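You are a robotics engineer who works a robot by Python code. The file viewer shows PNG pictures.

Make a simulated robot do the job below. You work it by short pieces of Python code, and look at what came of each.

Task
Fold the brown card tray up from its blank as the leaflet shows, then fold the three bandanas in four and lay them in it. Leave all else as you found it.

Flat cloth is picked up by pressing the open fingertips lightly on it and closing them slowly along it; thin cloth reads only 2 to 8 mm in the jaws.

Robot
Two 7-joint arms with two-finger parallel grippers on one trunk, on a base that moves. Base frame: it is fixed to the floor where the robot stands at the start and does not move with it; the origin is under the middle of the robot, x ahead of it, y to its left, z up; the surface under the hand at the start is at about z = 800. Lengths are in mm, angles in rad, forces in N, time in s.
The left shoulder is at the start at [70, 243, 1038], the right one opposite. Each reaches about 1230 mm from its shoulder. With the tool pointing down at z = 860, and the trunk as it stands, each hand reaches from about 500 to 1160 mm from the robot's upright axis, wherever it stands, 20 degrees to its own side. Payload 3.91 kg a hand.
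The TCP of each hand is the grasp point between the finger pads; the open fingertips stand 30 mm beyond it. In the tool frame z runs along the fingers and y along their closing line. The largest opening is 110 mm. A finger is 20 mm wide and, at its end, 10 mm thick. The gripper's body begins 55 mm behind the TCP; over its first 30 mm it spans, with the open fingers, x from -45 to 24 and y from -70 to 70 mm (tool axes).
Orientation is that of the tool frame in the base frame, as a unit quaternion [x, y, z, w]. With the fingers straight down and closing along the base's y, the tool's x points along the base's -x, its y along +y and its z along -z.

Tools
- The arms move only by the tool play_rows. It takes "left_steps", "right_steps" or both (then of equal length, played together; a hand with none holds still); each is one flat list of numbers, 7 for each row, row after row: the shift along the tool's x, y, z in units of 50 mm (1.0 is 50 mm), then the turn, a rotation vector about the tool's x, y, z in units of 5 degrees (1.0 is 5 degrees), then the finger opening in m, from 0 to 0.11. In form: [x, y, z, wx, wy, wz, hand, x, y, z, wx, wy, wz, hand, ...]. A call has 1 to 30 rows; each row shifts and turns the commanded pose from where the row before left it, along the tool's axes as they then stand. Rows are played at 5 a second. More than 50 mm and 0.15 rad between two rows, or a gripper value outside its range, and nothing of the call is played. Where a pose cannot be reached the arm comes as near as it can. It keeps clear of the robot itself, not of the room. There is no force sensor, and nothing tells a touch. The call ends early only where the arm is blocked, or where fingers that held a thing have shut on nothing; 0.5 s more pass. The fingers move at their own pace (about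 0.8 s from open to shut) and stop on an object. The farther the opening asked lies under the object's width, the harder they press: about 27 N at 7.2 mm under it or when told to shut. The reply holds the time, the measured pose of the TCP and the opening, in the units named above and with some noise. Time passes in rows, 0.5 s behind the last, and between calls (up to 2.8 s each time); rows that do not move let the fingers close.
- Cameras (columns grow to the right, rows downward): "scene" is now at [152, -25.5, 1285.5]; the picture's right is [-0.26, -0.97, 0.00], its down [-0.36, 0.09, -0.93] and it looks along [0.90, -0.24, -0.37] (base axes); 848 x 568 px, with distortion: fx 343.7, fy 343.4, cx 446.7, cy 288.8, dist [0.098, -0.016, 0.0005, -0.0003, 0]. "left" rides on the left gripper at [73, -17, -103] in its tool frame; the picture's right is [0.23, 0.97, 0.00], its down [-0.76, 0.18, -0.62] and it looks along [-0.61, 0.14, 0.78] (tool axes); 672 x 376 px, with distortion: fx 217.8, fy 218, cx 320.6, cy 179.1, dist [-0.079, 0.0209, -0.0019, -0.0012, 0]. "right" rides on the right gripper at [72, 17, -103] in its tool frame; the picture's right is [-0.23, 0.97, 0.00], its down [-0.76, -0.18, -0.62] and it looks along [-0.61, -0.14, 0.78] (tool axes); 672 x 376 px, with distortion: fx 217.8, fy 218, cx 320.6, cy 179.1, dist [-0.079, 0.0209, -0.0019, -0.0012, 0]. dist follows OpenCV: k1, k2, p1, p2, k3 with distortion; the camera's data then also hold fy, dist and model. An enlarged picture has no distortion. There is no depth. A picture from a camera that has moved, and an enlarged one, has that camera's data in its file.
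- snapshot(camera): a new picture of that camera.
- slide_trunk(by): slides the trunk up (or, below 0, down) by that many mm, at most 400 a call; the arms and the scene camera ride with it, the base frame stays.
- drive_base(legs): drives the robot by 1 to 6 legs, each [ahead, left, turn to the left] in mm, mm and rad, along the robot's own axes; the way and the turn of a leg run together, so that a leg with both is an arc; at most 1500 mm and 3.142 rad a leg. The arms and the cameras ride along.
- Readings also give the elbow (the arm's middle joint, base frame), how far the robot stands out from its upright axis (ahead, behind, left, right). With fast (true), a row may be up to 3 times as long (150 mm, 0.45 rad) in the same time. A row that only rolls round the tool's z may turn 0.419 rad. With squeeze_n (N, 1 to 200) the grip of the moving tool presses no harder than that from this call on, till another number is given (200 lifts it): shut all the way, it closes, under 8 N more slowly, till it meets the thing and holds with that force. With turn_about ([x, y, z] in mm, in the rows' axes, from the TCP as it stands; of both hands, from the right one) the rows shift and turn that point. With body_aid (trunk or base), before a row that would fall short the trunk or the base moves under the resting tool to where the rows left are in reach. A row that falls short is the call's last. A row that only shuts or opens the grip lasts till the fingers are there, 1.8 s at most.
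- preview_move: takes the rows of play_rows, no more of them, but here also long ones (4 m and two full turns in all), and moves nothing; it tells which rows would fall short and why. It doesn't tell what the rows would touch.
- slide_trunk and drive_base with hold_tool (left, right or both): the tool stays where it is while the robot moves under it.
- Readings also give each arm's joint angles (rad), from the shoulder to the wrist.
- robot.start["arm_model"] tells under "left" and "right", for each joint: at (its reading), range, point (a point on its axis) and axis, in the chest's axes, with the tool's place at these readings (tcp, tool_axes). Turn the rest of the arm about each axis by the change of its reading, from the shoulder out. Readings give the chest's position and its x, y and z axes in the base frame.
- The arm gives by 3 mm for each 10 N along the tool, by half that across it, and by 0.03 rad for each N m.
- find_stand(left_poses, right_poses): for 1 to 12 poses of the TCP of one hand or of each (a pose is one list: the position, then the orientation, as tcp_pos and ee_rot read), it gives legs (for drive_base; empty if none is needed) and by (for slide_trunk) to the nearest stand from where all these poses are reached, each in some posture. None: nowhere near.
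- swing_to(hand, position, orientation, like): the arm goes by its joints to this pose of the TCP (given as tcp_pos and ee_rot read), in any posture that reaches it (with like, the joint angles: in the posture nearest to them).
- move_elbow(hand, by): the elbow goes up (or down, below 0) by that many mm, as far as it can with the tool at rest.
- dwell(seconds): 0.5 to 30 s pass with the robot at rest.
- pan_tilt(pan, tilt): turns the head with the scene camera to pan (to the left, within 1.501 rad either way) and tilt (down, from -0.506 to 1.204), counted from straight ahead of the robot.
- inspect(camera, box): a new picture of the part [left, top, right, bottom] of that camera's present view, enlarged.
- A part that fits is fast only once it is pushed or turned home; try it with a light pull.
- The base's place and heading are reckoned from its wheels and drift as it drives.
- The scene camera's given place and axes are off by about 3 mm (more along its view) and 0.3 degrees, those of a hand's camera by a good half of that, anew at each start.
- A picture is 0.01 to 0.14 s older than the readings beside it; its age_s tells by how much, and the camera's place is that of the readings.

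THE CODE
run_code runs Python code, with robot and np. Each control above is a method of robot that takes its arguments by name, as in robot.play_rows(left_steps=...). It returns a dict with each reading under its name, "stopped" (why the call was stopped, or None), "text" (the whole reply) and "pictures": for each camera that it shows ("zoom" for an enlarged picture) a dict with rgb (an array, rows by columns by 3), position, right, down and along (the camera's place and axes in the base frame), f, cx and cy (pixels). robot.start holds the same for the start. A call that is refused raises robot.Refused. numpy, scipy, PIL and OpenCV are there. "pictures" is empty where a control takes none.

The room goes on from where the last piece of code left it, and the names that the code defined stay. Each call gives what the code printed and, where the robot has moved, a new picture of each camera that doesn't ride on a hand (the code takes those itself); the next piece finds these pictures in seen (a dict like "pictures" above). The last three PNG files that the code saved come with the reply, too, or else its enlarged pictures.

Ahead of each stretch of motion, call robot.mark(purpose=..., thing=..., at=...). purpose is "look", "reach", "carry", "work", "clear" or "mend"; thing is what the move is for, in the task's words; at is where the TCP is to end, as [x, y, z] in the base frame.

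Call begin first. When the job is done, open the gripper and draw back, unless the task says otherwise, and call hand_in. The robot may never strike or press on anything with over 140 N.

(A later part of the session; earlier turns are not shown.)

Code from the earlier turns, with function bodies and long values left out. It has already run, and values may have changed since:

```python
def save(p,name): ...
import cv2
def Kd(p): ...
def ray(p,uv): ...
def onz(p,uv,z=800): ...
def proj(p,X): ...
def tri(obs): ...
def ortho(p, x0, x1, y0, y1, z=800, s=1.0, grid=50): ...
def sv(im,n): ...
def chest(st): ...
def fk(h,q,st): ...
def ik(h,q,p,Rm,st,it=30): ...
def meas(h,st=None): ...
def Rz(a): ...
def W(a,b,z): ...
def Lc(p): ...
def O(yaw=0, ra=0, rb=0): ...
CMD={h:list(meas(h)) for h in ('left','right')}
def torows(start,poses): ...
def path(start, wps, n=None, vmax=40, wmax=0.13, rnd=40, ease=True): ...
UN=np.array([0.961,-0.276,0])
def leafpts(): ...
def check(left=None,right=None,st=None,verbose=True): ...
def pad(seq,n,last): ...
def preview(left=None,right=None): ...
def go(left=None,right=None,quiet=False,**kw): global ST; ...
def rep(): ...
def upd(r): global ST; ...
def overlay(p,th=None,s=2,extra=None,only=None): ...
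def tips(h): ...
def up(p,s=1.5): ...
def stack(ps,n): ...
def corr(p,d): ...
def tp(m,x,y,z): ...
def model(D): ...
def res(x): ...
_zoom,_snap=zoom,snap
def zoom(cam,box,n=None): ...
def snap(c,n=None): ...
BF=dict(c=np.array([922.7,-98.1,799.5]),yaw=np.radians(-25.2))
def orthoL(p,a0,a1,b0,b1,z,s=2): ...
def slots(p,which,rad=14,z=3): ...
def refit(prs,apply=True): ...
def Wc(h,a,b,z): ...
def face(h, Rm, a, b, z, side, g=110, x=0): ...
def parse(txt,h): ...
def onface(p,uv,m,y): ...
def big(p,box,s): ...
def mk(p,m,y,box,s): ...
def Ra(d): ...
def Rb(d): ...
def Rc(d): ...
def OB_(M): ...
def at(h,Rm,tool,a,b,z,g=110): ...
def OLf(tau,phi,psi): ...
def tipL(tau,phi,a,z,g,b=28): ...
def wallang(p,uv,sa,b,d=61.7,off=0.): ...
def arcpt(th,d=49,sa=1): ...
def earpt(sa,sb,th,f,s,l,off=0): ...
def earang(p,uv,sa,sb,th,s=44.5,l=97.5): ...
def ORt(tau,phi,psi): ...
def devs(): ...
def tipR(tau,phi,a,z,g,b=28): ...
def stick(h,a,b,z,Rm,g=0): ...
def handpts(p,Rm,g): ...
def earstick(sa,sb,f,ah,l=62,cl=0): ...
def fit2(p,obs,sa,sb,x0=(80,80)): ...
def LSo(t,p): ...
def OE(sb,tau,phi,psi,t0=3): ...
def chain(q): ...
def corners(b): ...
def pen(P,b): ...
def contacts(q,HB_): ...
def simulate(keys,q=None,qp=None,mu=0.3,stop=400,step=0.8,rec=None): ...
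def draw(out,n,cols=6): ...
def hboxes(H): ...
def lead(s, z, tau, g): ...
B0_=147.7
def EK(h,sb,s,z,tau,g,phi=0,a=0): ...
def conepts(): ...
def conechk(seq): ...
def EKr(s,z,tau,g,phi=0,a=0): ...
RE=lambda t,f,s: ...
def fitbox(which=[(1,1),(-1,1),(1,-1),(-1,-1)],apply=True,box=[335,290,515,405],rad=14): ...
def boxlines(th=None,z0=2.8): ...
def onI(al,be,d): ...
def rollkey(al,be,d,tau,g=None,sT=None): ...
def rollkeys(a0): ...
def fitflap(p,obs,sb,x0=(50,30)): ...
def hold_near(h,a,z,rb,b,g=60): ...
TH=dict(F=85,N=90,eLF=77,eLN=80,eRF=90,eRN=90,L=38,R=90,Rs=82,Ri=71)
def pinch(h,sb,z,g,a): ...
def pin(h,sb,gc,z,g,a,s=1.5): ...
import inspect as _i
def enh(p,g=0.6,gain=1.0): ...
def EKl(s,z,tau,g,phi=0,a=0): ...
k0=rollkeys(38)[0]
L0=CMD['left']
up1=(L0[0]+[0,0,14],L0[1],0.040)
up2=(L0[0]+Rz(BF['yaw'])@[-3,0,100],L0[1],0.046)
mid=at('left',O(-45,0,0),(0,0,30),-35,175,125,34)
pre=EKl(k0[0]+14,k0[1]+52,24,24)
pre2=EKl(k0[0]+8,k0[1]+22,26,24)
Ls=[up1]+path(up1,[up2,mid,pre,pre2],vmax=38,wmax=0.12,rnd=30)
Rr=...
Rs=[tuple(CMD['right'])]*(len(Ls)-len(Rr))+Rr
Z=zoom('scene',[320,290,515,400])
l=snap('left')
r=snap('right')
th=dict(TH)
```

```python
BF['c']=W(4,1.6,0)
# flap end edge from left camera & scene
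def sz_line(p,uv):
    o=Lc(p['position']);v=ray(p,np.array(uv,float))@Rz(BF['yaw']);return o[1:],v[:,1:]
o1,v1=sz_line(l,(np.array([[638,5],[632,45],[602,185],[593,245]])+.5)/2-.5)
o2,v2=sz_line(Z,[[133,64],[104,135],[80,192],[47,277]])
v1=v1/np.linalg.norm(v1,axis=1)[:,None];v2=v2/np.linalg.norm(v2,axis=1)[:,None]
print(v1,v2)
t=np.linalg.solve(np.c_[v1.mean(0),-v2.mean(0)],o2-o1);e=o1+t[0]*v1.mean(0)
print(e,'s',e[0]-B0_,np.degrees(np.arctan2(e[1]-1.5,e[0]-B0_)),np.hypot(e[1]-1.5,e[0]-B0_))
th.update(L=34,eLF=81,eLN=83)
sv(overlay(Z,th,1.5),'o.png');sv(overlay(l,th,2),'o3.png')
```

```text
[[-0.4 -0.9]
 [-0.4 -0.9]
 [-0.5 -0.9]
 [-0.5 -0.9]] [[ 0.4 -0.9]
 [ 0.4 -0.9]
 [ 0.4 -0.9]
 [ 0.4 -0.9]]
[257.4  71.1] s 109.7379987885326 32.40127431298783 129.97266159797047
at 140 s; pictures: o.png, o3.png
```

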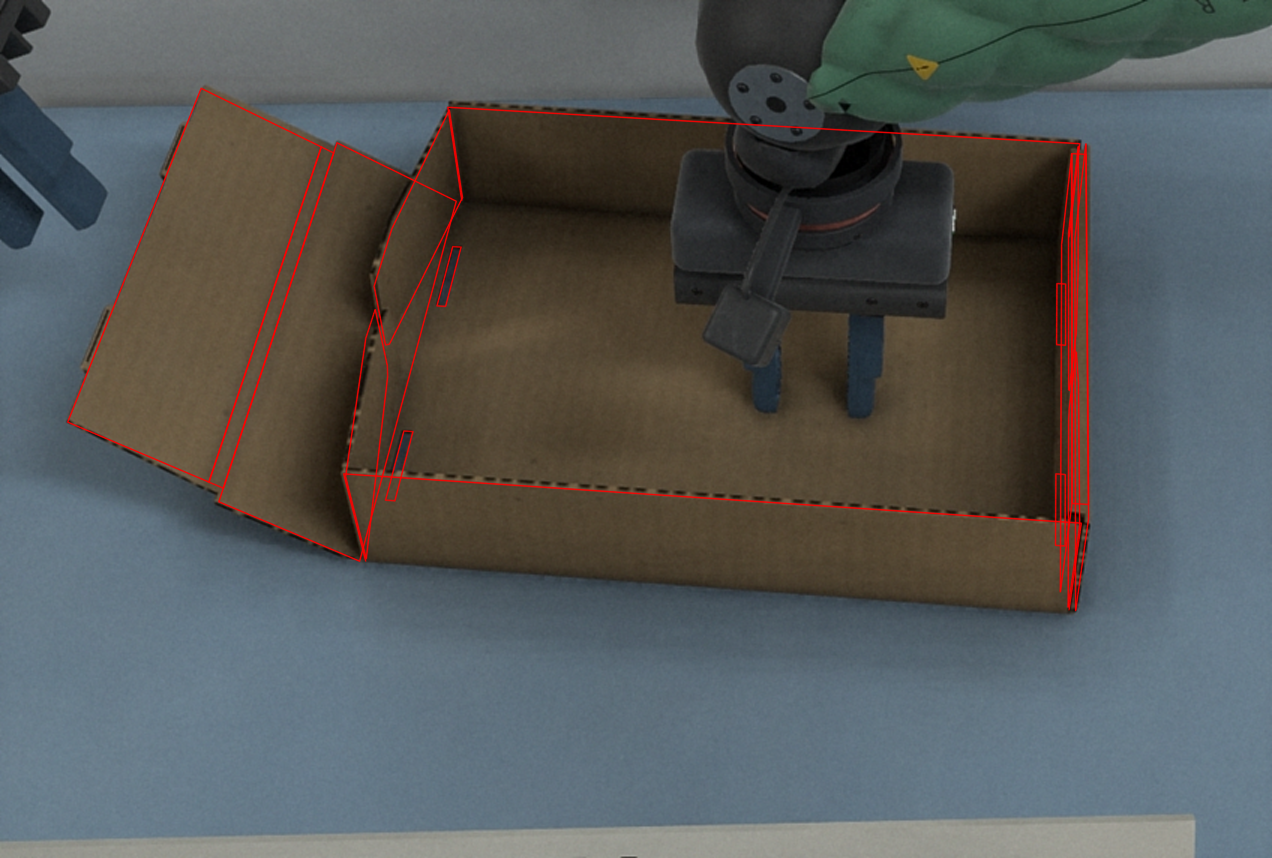

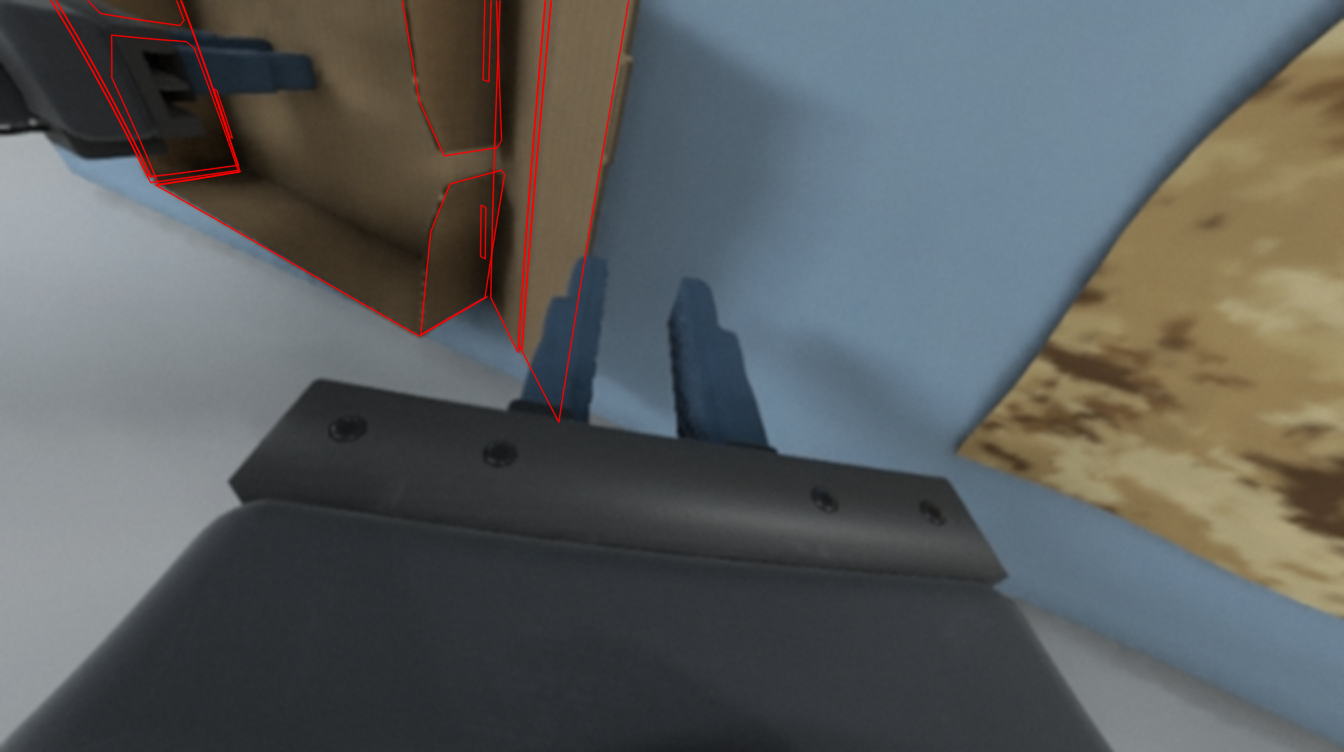

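```python
KL=rollkeys(32.5);KL.insert(4,rollkey(51,13,46,37,33))
for k in KL: print(np.round(k,1))
print(Lc(CMD['left'][0]),Lc(EKl(*KL[0])[0]))
```

```text
[149.9  52.1  26.   24. ]
[144.3  42.   29.   24. ]
[135.1  41.5  33.   26. ]
[114.   60.2  36.   30. ]
[99.3 71.2 37.  33. ]
[81.3 78.9 38.  36. ]
[58.4 78.8 39.  44. ]
[36.1 70.9 40.  51. ]
[22.  61.5 39.  55. ]
[ 8.  61.5 35.  54.6]
[ 5.  58.1 30.  54.3]
[ 4.  55.1 24.  54.4]
[ 3.  51.3 17.  53.1]
[ 2.5 45.9 10.  51.1]
[ 2.  39.1  4.  46.6]
[ 1.5 31.7  0.  39.1]
[ 1.5 24.7  0.  30.5]
[ 1.5 20.2  0.  21.5]
[ 1.5 19.   0.   9.6]
[ -2.2 298.2 114.8] [  1.8 298.9  82.4]
at 140 s; pictures: none, as the robot has not moved
```

```python
q0=np.radians([32.5,0,0])
out,q,qp=simulate(KL[:17],q=q0,qp=q0)
draw(out,'sim.png')
```

```text
at 140 s; pictures: sim.png
```

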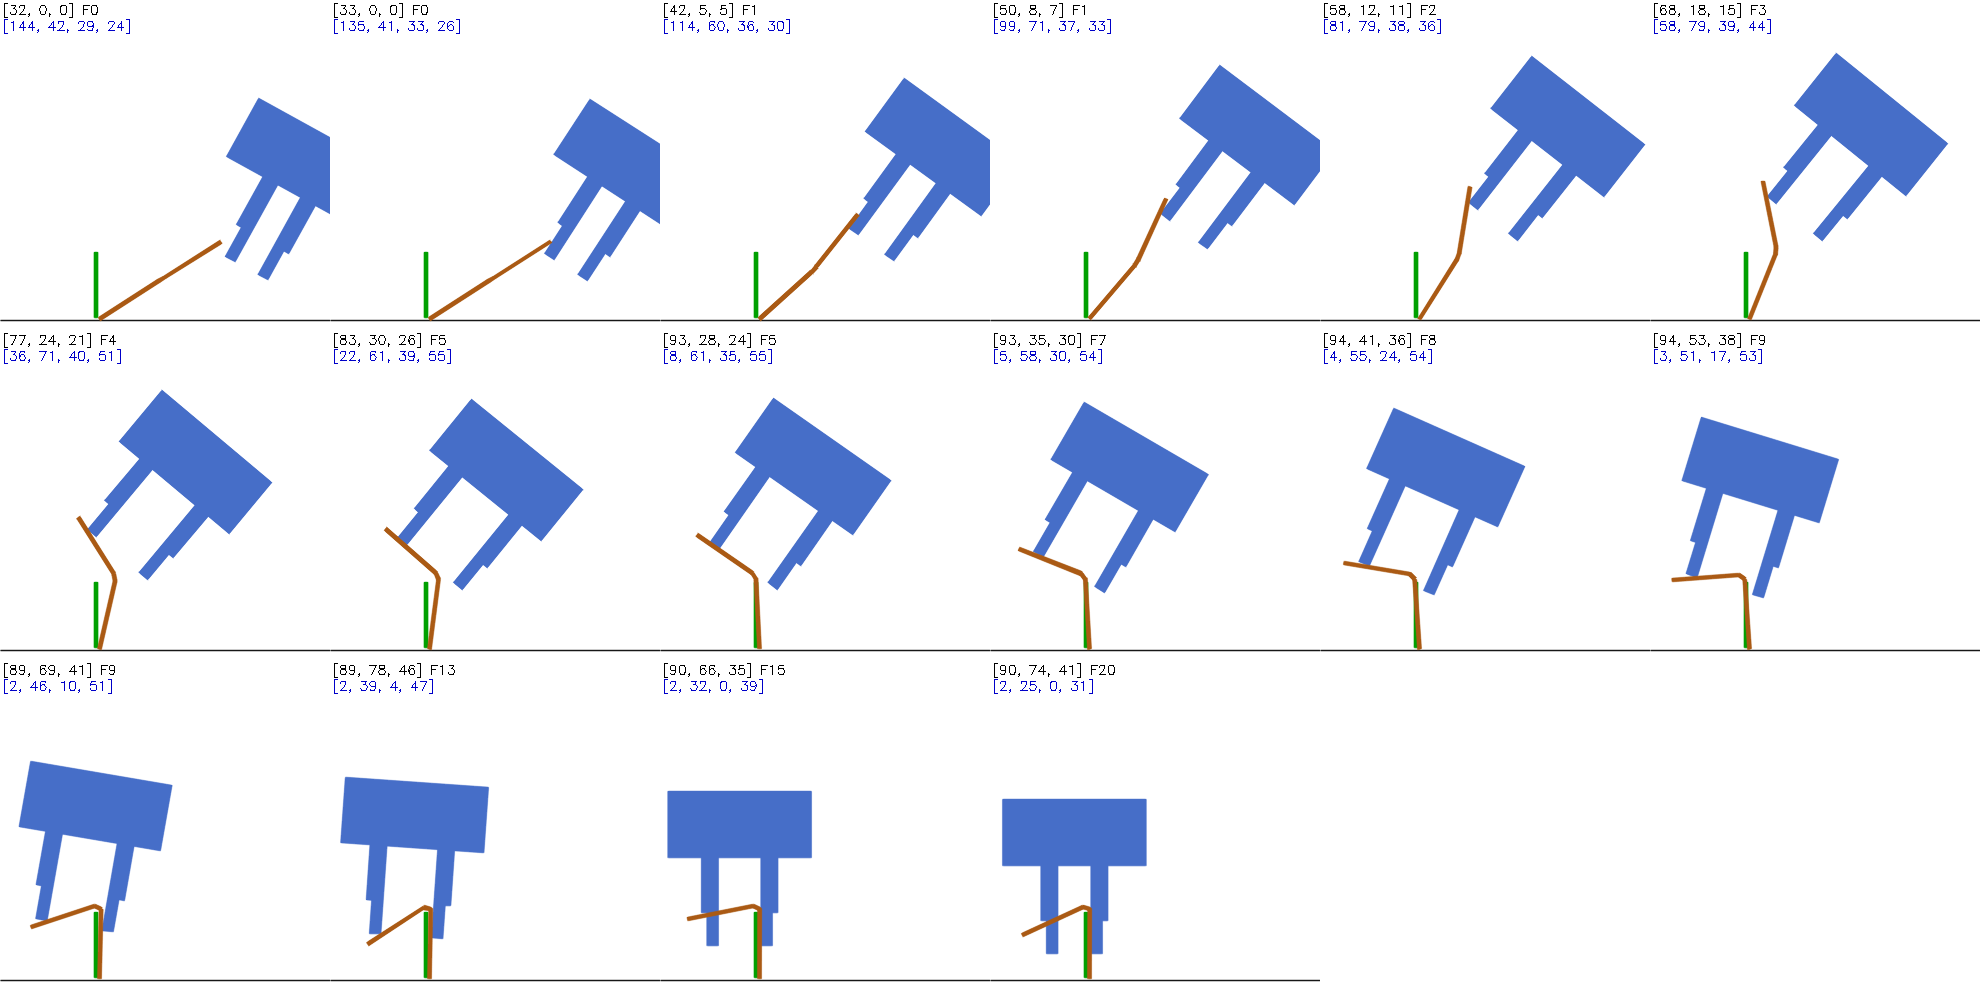

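```python
AL=0
seq=[EKl(*k,0,AL) for k in KL[:12]]
full=[EKl(*k,0,AL) for k in KL]
c=check(full,None);print(preview(seq,None))
robot.mark(purpose='work',thing="the tray's left end wall",at=list(map(float,seq[-1][0])))
if min(c['hands'],c['wall'],c['leafL'])>12:
    go(seq,None);print(devs())
    Z=zoom('scene',[335,280,460,385]);sv(Z['rgb'],'z.png')
    l=snap('left');sv(up(l,2),'l.png')
    r=snap('right');sv(up(r,2),'r.png')
```

```text
19 rows {'wall': 107, 'leafL': 181, 'leafR': 211, 'hands': 35, 'arms': 53, 'err': 0}
  left q [1.36, 0.61, -1.94, 1.53, 1.4, -1.08, 0.92] elbow [ 843.3  440.4 1276.9]
  right q [1.45, 0.28, -2.15, 1.44, -1.62, 0.95, -1.86] elbow [ 642.4 -429.2 1303.7]
every row is in reach
None
left loc [  0.5 138.6  94.9] dev [-1.3  0.6  3.3] rot [-0.2 -0.3  0.1] gap 54.7 q [1.28, 0.77, -1.75, 1.6, 1.69, -0.91, 0.64] elb [810.0, 516.0, 1263.0]
right loc [ -3.4 -32.9  33. ] dev [-1.6  1.8 11.4] rot [-0.   0.2  0.3] gap 30.1 q [1.48, 0.29, -2.15, 1.48, -1.63, 0.96, -1.83] elb [640.0, -438.0, 1315.0]
t 142.7 chest [198.1, 90.8, 1385.2]
{'left': array([ 0.5, -0.4,  1.4]), 'right': array([0.6, 0.7, 9.5])}
at 143 s; pictures: scene, z.png, l.png, r.png
```

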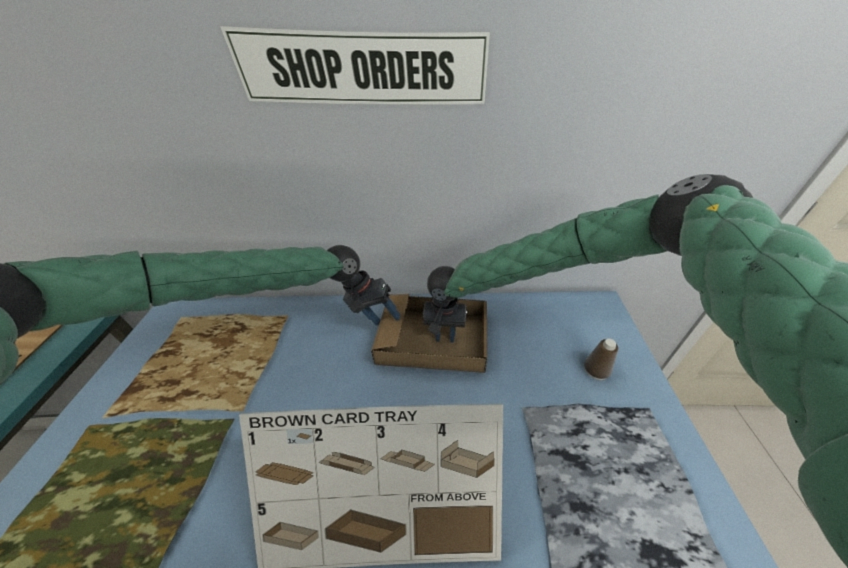

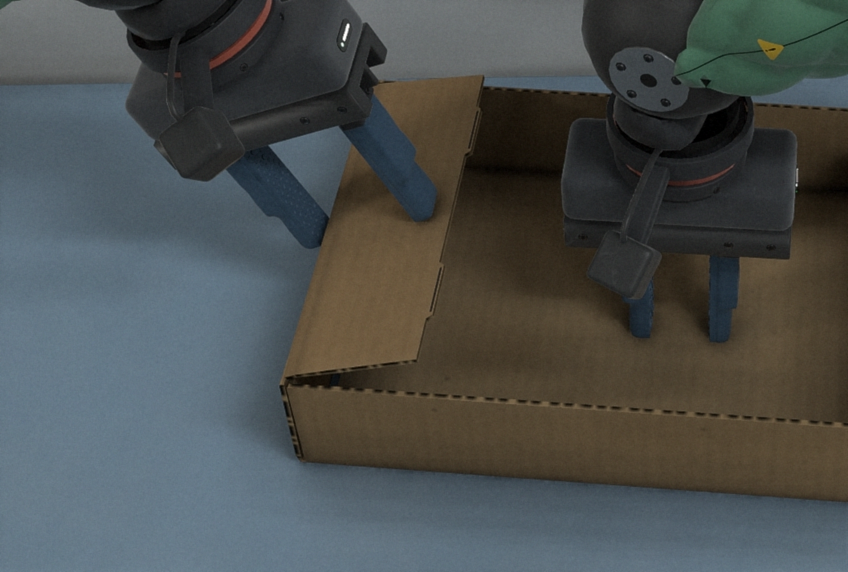

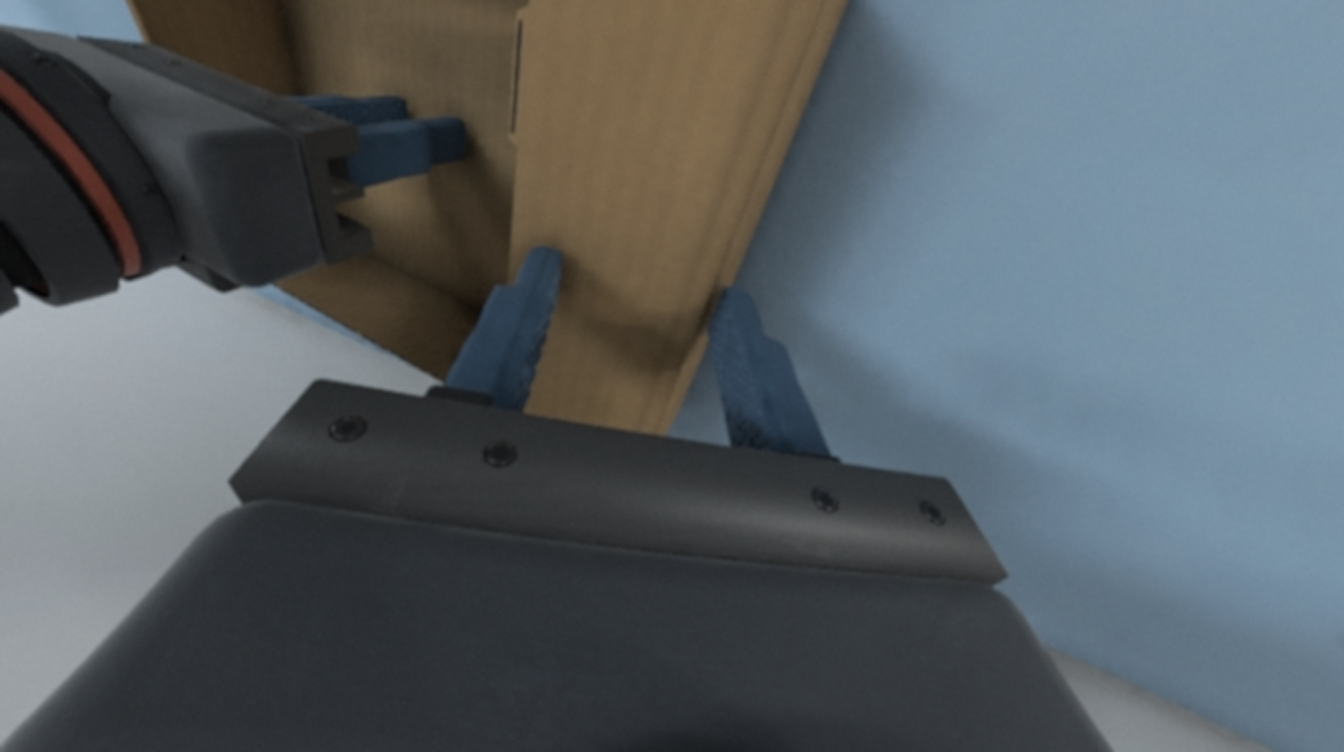

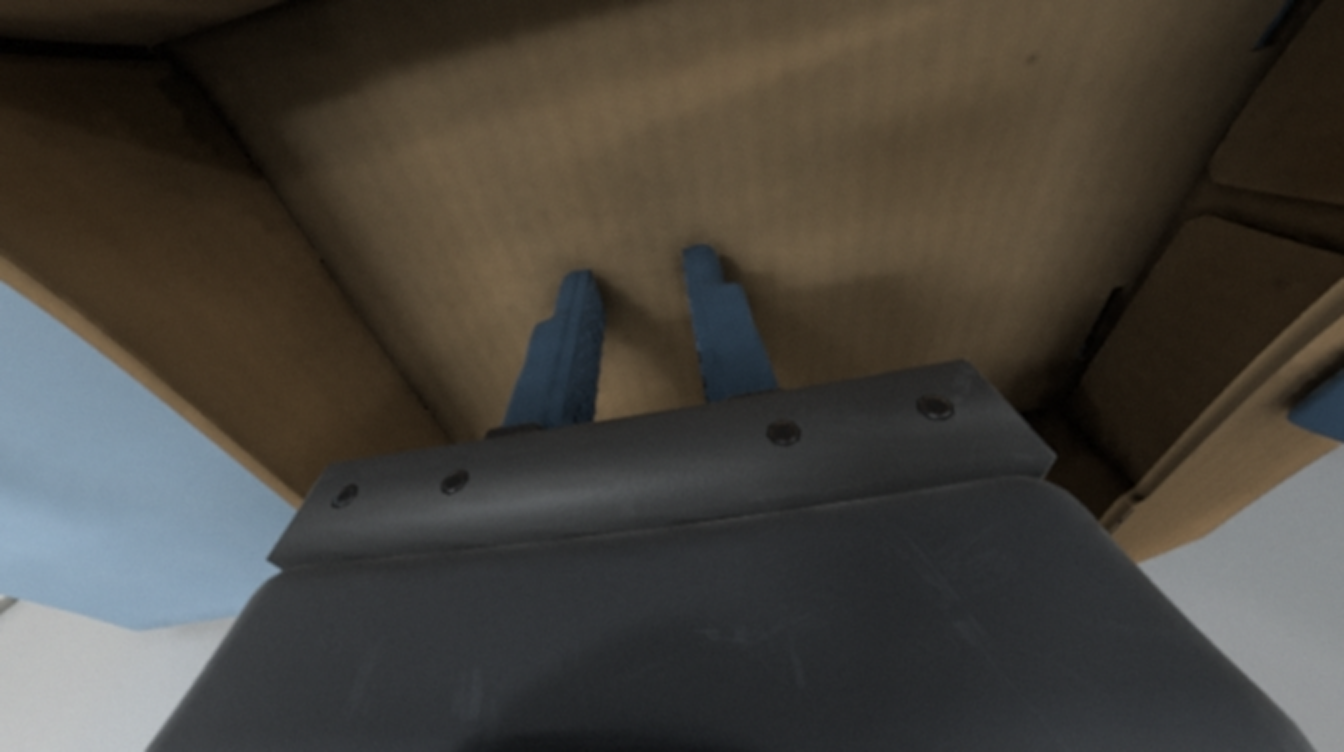

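```python
K2=KL[12:15]+[(1.5,30,0,41),(2,20,0,36.5),(2,11,0,33),(2,6,0,32)]
seq=[EKl(*k,0,AL) for k in K2]+[pin('left',1,27,6,22,AL),pin('left',1,21,6.5,8,AL),pin('left',1,16,6.5,0,AL),pin('left',1,14,6.5,0,AL)]
c=check(seq,None)
robot.mark(purpose='work',thing="the tray's left inner wall",at=list(map(float,seq[-1][0])))
if min(c['hands'],c['wall'],c['leafL'])>12:
    go(seq,None);print(devs())
    Z=zoom('scene',[355,300,430,375]);sv(enh(Z,0.8),'z.png')
    l=snap('left');sv(up(l,2),'l.png')
    r=snap('right');sv(up(r,2),'r.png')
```

```text
11 rows {'wall': 127, 'leafL': 174, 'leafR': 211, 'hands': 33, 'arms': 52, 'err': 0}
  left q [1.35, 0.61, -1.94, 1.52, 1.39, -1.07, 0.91] elbow [ 842.7  435.2 1269.8]
  right q [1.45, 0.28, -2.15, 1.44, -1.62, 0.95, -1.85] elbow [ 643.  -430.4 1303. ]
left loc [  1.6 139.9  42. ] dev [-0.2 -1.3  7.4] rot [-1.4 -0.  -0.3] gap 21.1 q [1.35, 0.63, -1.92, 1.55, 1.39, -1.07, 0.92] elb [838.0, 446.0, 1274.0]
right loc [ -3.4 -33.   33. ] dev [-1.6  1.7 11.4] rot [-0.   0.1  0.3] gap 29.9 q [1.47, 0.29, -2.15, 1.48, -1.63, 0.96, -1.83] elb [640.0, -437.0, 1315.0]
t 145.3 chest [197.0, 90.5, 1386.0]
{'left': array([ 1.6, -2.3,  5.5]), 'right': array([0.6, 0.6, 9.5])}
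at 146 s; pictures: scene, z.png, l.png, r.png
```

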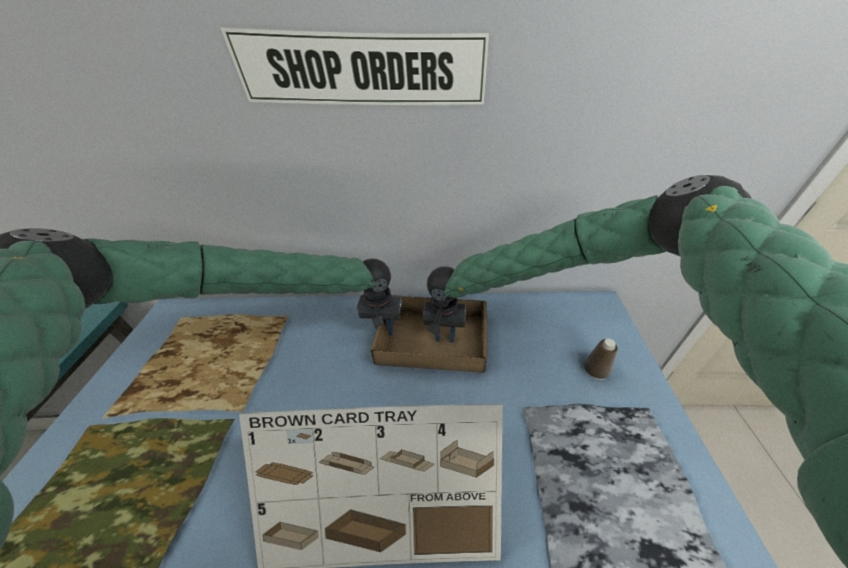

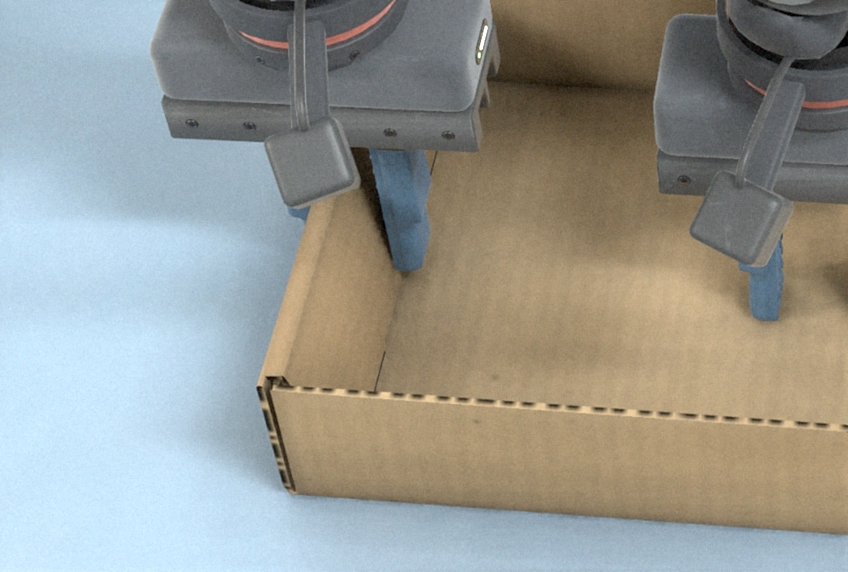

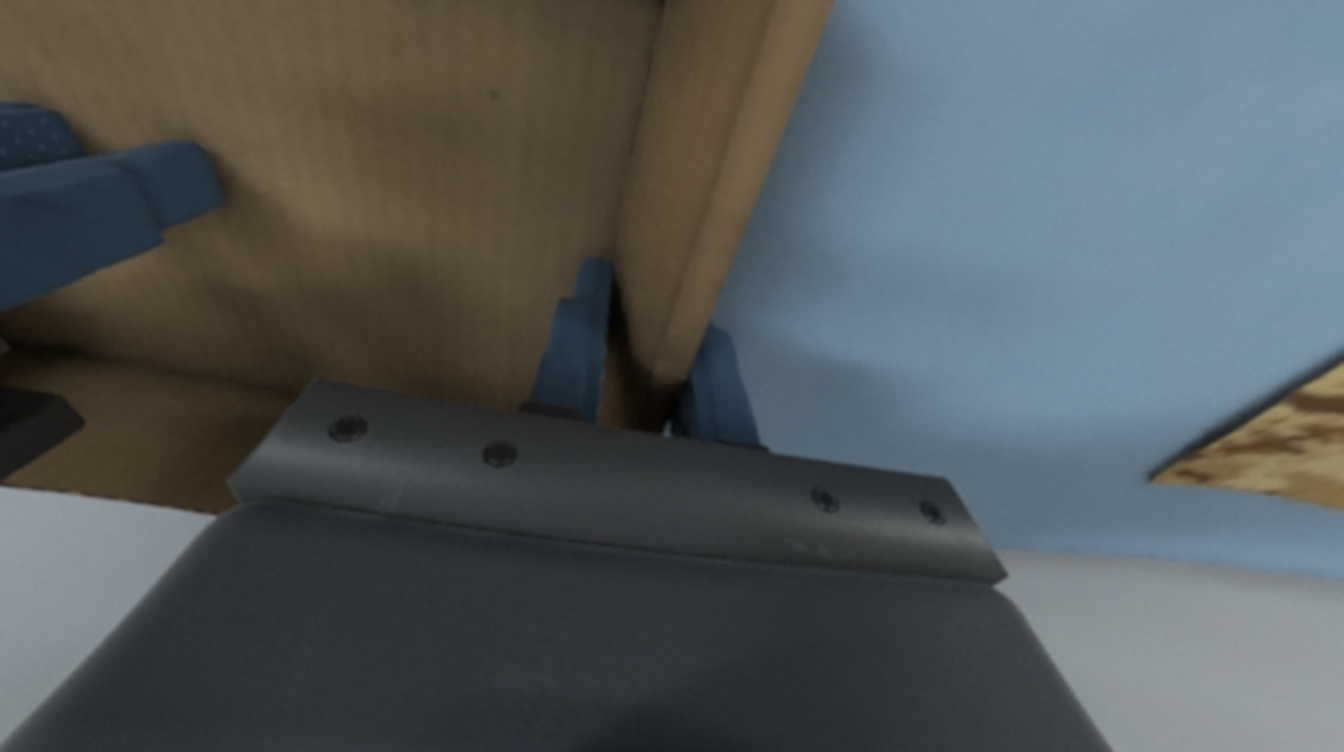

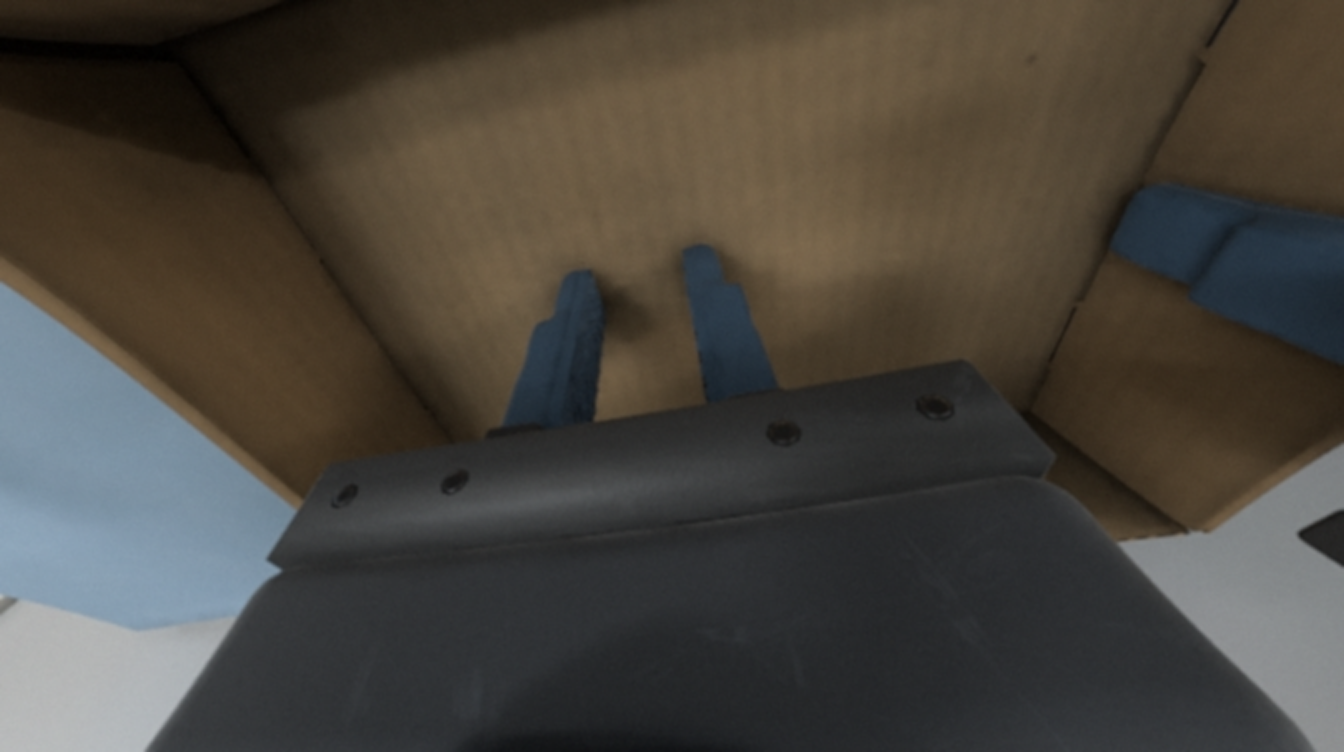

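```python
seq=[pin('left',1,14,12,0,AL),pin('left',1,12,13.5,0,AL),pin('left',1,9,14,0,AL),pin('left',1,9,14,0,AL)]
robot.mark(purpose='work',thing="the tray's left inner wall",at=list(map(float,seq[-1][0])))
go(seq,None);print(devs())
Z=zoom('scene',[360,325,410,372]);sv(enh(Z,0.8),'z.png')
zl=zoom('left',[290,0,430,140]);sv(enh(zl),'l.png')
```

```text
left loc [  1.5 145.4  43.2] dev [-0.3  1.7  1.1] rot [ 0.2 -0.1 -0.1] gap 9.0 q [1.36, 0.64, -1.93, 1.56, 1.37, -1.09, 0.93] elb [838.0, 447.0, 1278.0]
right loc [ -3.2 -32.9  33. ] dev [-1.4  1.8 11.4] rot [-0.   0.2  0.3] gap 30.1 q [1.48, 0.29, -2.15, 1.49, -1.63, 0.96, -1.83] elb [640.0, -438.0, 1317.0]
t 146.6 chest [199.7, 90.5, 1385.9]
{'left': array([ 1.5,  0.7, -0.8]), 'right': array([0.8, 0.7, 9.5])}
at 147 s; pictures: scene, z.png, l.png
```

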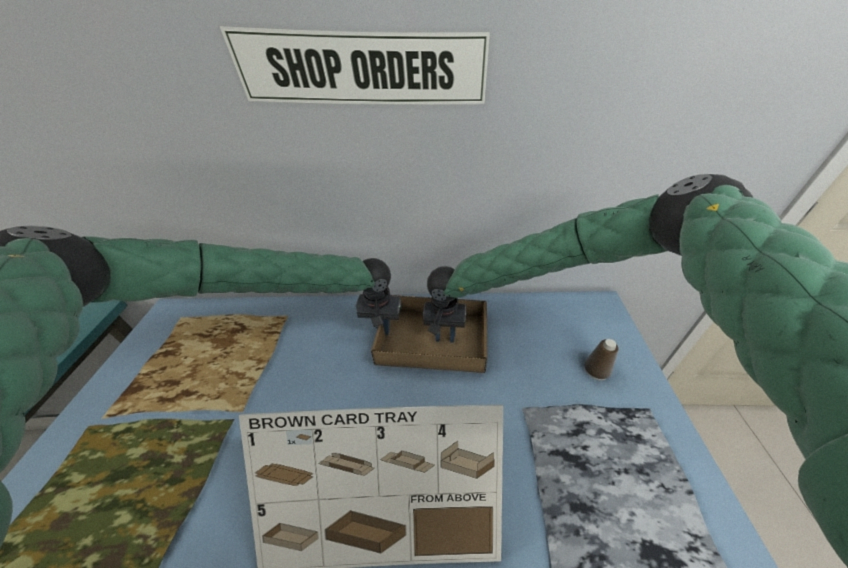

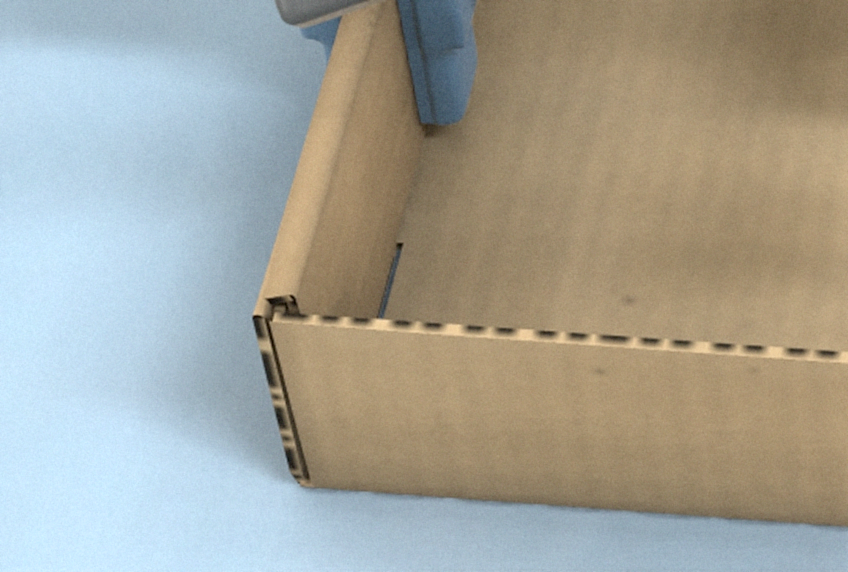

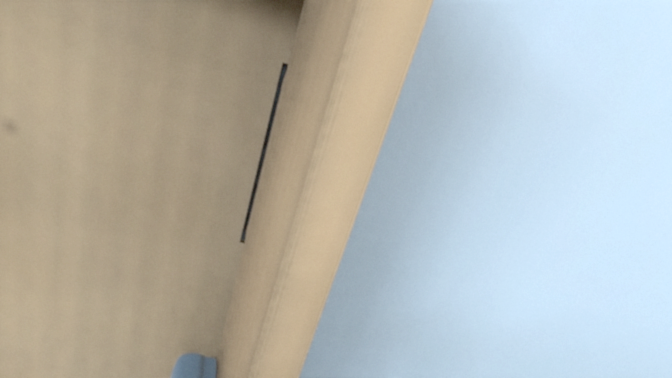

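```python
seq=[pin('left',1,6,8,0,AL+1),pin('left',1,5,2,0,AL+1),pin('left',1,5,-1,0,AL+1)]
robot.mark(purpose='work',thing="the tabs of the tray's left end",at=list(map(float,seq[-1][0])))
go(seq,None);print(devs())
Z=zoom('scene',[360,325,410,372]);sv(enh(Z,0.8),'z.png')
zl=zoom('left',[290,0,430,140]);sv(enh(zl),'l.png')
```

```text
left loc [  1.6 145.6  41.7] dev [-1.2 -0.1 14.6] rot [ 0.  -0.2 -0.2] gap 9.1 q [1.35, 0.63, -1.93, 1.55, 1.37, -1.09, 0.92] elb [838.0, 445.1, 1274.0]
right loc [ -3.3 -32.9  33. ] dev [-1.5  1.8 11.4] rot [ 0.  -0.1  0.3] gap 30.1 q [1.47, 0.29, -2.15, 1.47, -1.63, 0.96, -1.83] elb [641.0, -436.0, 1314.0]
t 147.6 chest [194.4, 91.2, 1386.3]
{'left': array([ 0.6, -1.1, 12.7]), 'right': array([0.7, 0.7, 9.5])}
at 148 s; pictures: scene, z.png, l.png
```

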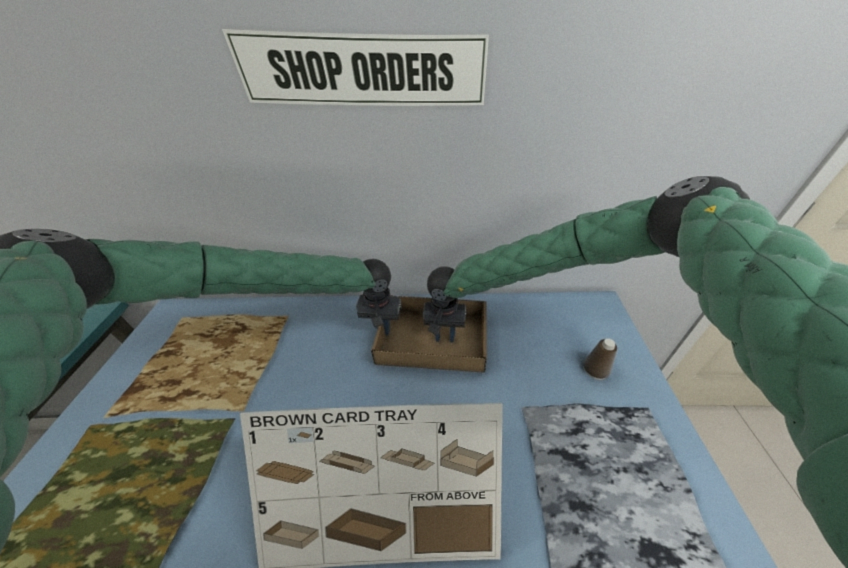

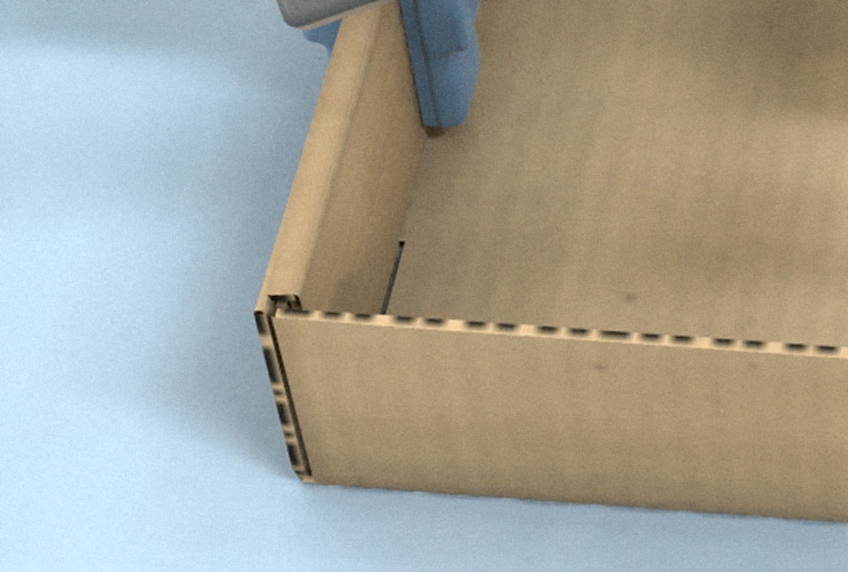

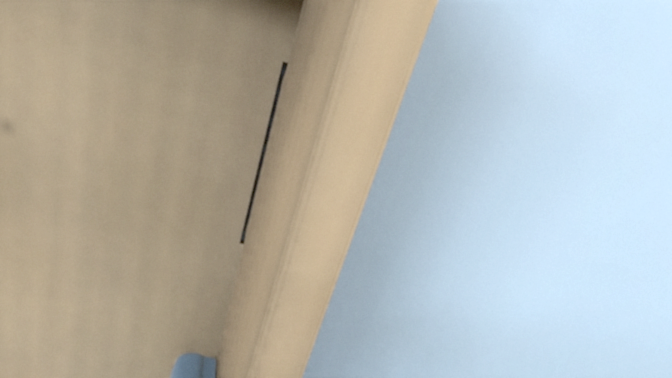

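```python
za=zoom('scene',[366,342,388,357]);zb=zoom('scene',[475,350,497,365])
sv(np.hstack([enh(za,0.8),enh(zb,0.8)]),'z.png')
zc=zoom('left',[300,0,380,110]);sv(enh(zc),'l.png')
zd=zoom('right',[60,20,260,230]);sv(enh(zd),'r.png')
```

```text
at 148 s; pictures: z.png, l.png, r.png
```

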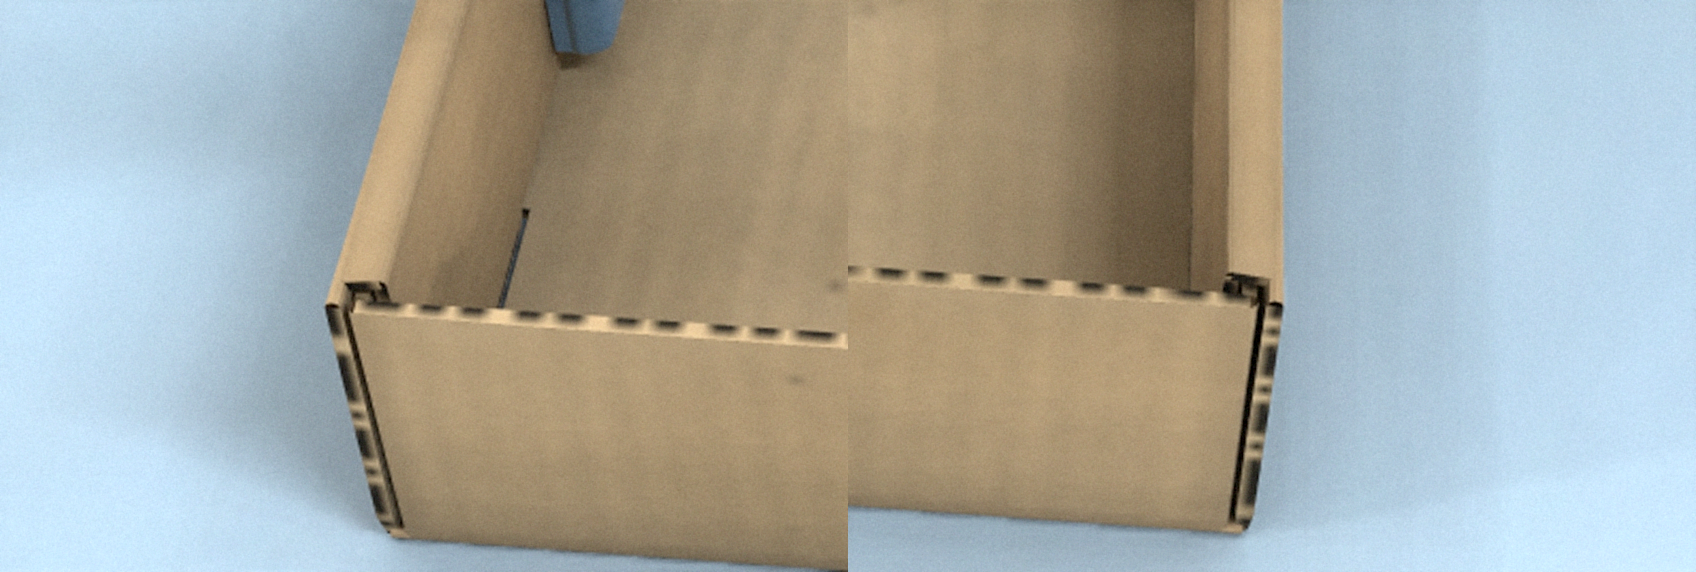

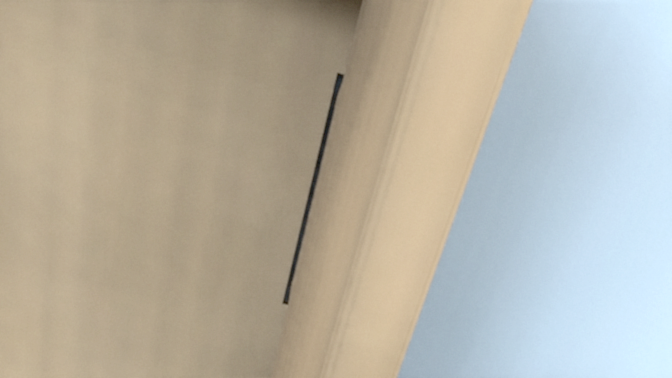

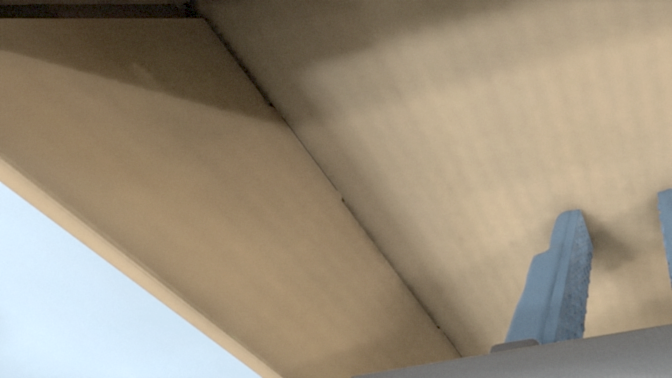

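```python
zg=zoom('scene',[500,385,760,568],'zg.png')
zt=zoom('scene',[90,300,300,440],'zt.png')
zl=zoom('left',[540,140,672,290],'zl.png')
```

```text
at 148 s; pictures: zg.png, zt.png, zl.png
```

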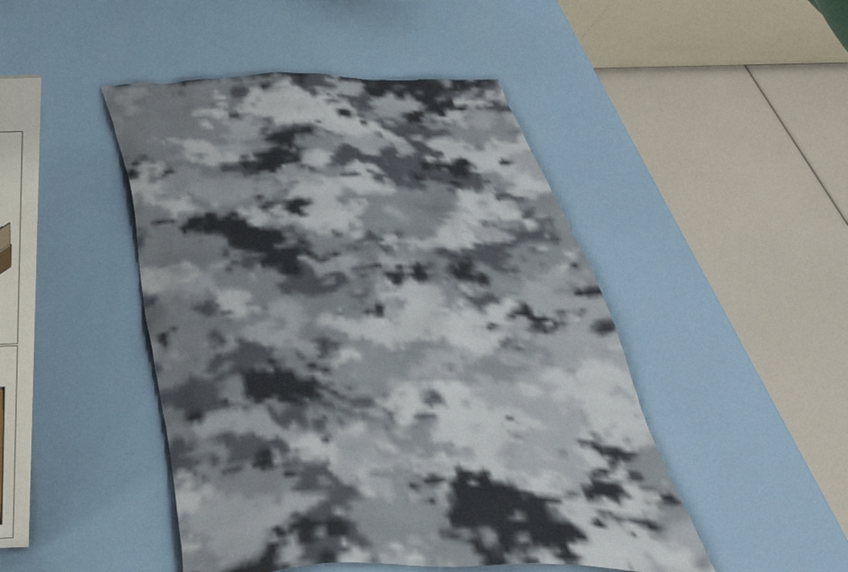

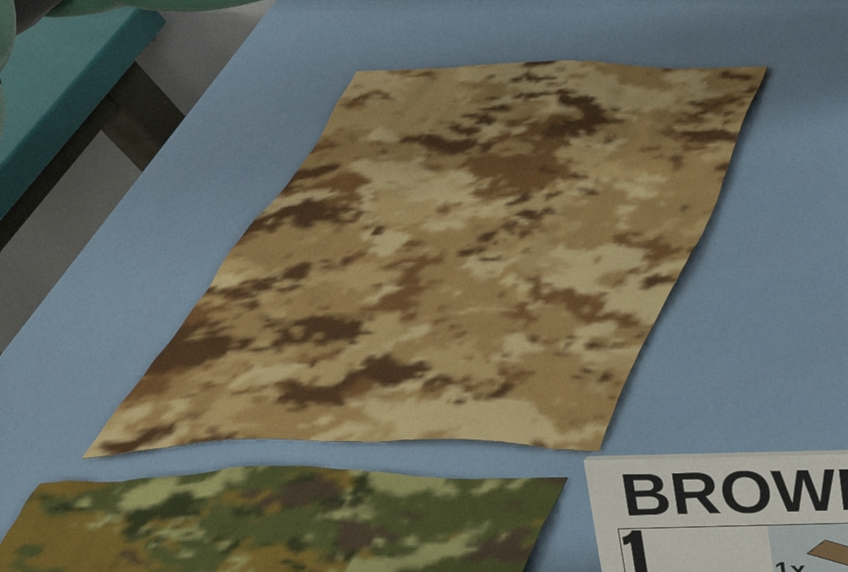

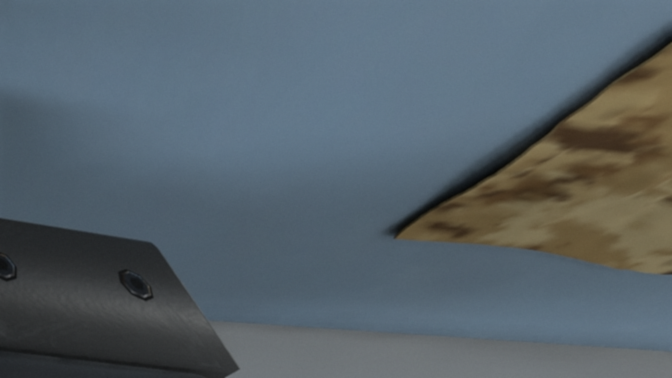

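```python
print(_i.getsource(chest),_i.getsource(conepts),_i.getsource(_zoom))
TF={'yaw':np.arctan2(UN[1],UN[0])};print(np.degrees(TF['yaw']),UN)
def TW(u,v,z=0): return Rz(TF['yaw'])@np.array([u,v,z+800.])
def TL(p): return np.array(p,float)@Rz(TF['yaw'])-[0,0,800]
def orthoT(p,u0,u1,v0,v1,z=2,s=2,grid=50):
    U=u1-(np.arange(int((u1-u0)*s))+.5)/s;V=v1-(np.arange(int((v1-v0)*s))+.5)/s
    UU,VV=np.meshgrid(U,V,indexing='ij')
    X=np.stack([UU,VV,np.full_like(UU,z+800)],-1).reshape(-1,3)@Rz(TF['yaw']).T
    uv=proj(p,X).reshape(*UU.shape,2).astype(np.float32)
    im=np.ascontiguousarray(cv2.remap(p['rgb'],uv[...,0],uv[...,1],cv2.INTER_CUBIC))
    if grid:
        for u in range(int(np.ceil(u0/grid)*grid),int(u1)+1,grid):
            r_=int((u1-u)*s); cv2.putText(im,str(u),(0,r_+4),0,0.4,(255,255,0),1)
            for v in range(int(np.ceil(v0/grid)*grid),int(v1)+1,grid): cv2.drawMarker(im,(int((v1-v)*s),r_),(255,0,0),cv2.MARKER_CROSS,5,1)
        for v in range(int(np.ceil(v0/grid)*grid),int(v1)+1,grid): cv2.putText(im,str(v),(int((v1-v)*s)-14,10),0,0.4,(255,255,0),1)
    return im
s=snap('scene')
sv(orthoT(s,330,1180,-520,1100,2,1.0),'t.png')
print(TL(BF['c']),np.degrees(BF['yaw']-TF['yaw']),TL([185.7,93.4,800]))
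```

```text
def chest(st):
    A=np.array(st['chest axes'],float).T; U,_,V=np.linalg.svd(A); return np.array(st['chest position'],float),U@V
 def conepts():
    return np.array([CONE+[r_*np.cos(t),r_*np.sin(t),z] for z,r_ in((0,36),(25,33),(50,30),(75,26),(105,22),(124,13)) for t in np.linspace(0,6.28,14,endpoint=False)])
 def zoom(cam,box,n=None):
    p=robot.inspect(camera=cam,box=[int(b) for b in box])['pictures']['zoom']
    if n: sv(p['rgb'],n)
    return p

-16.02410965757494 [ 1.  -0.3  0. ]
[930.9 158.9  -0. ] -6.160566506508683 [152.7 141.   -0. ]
at 148 s; pictures: t.png
```

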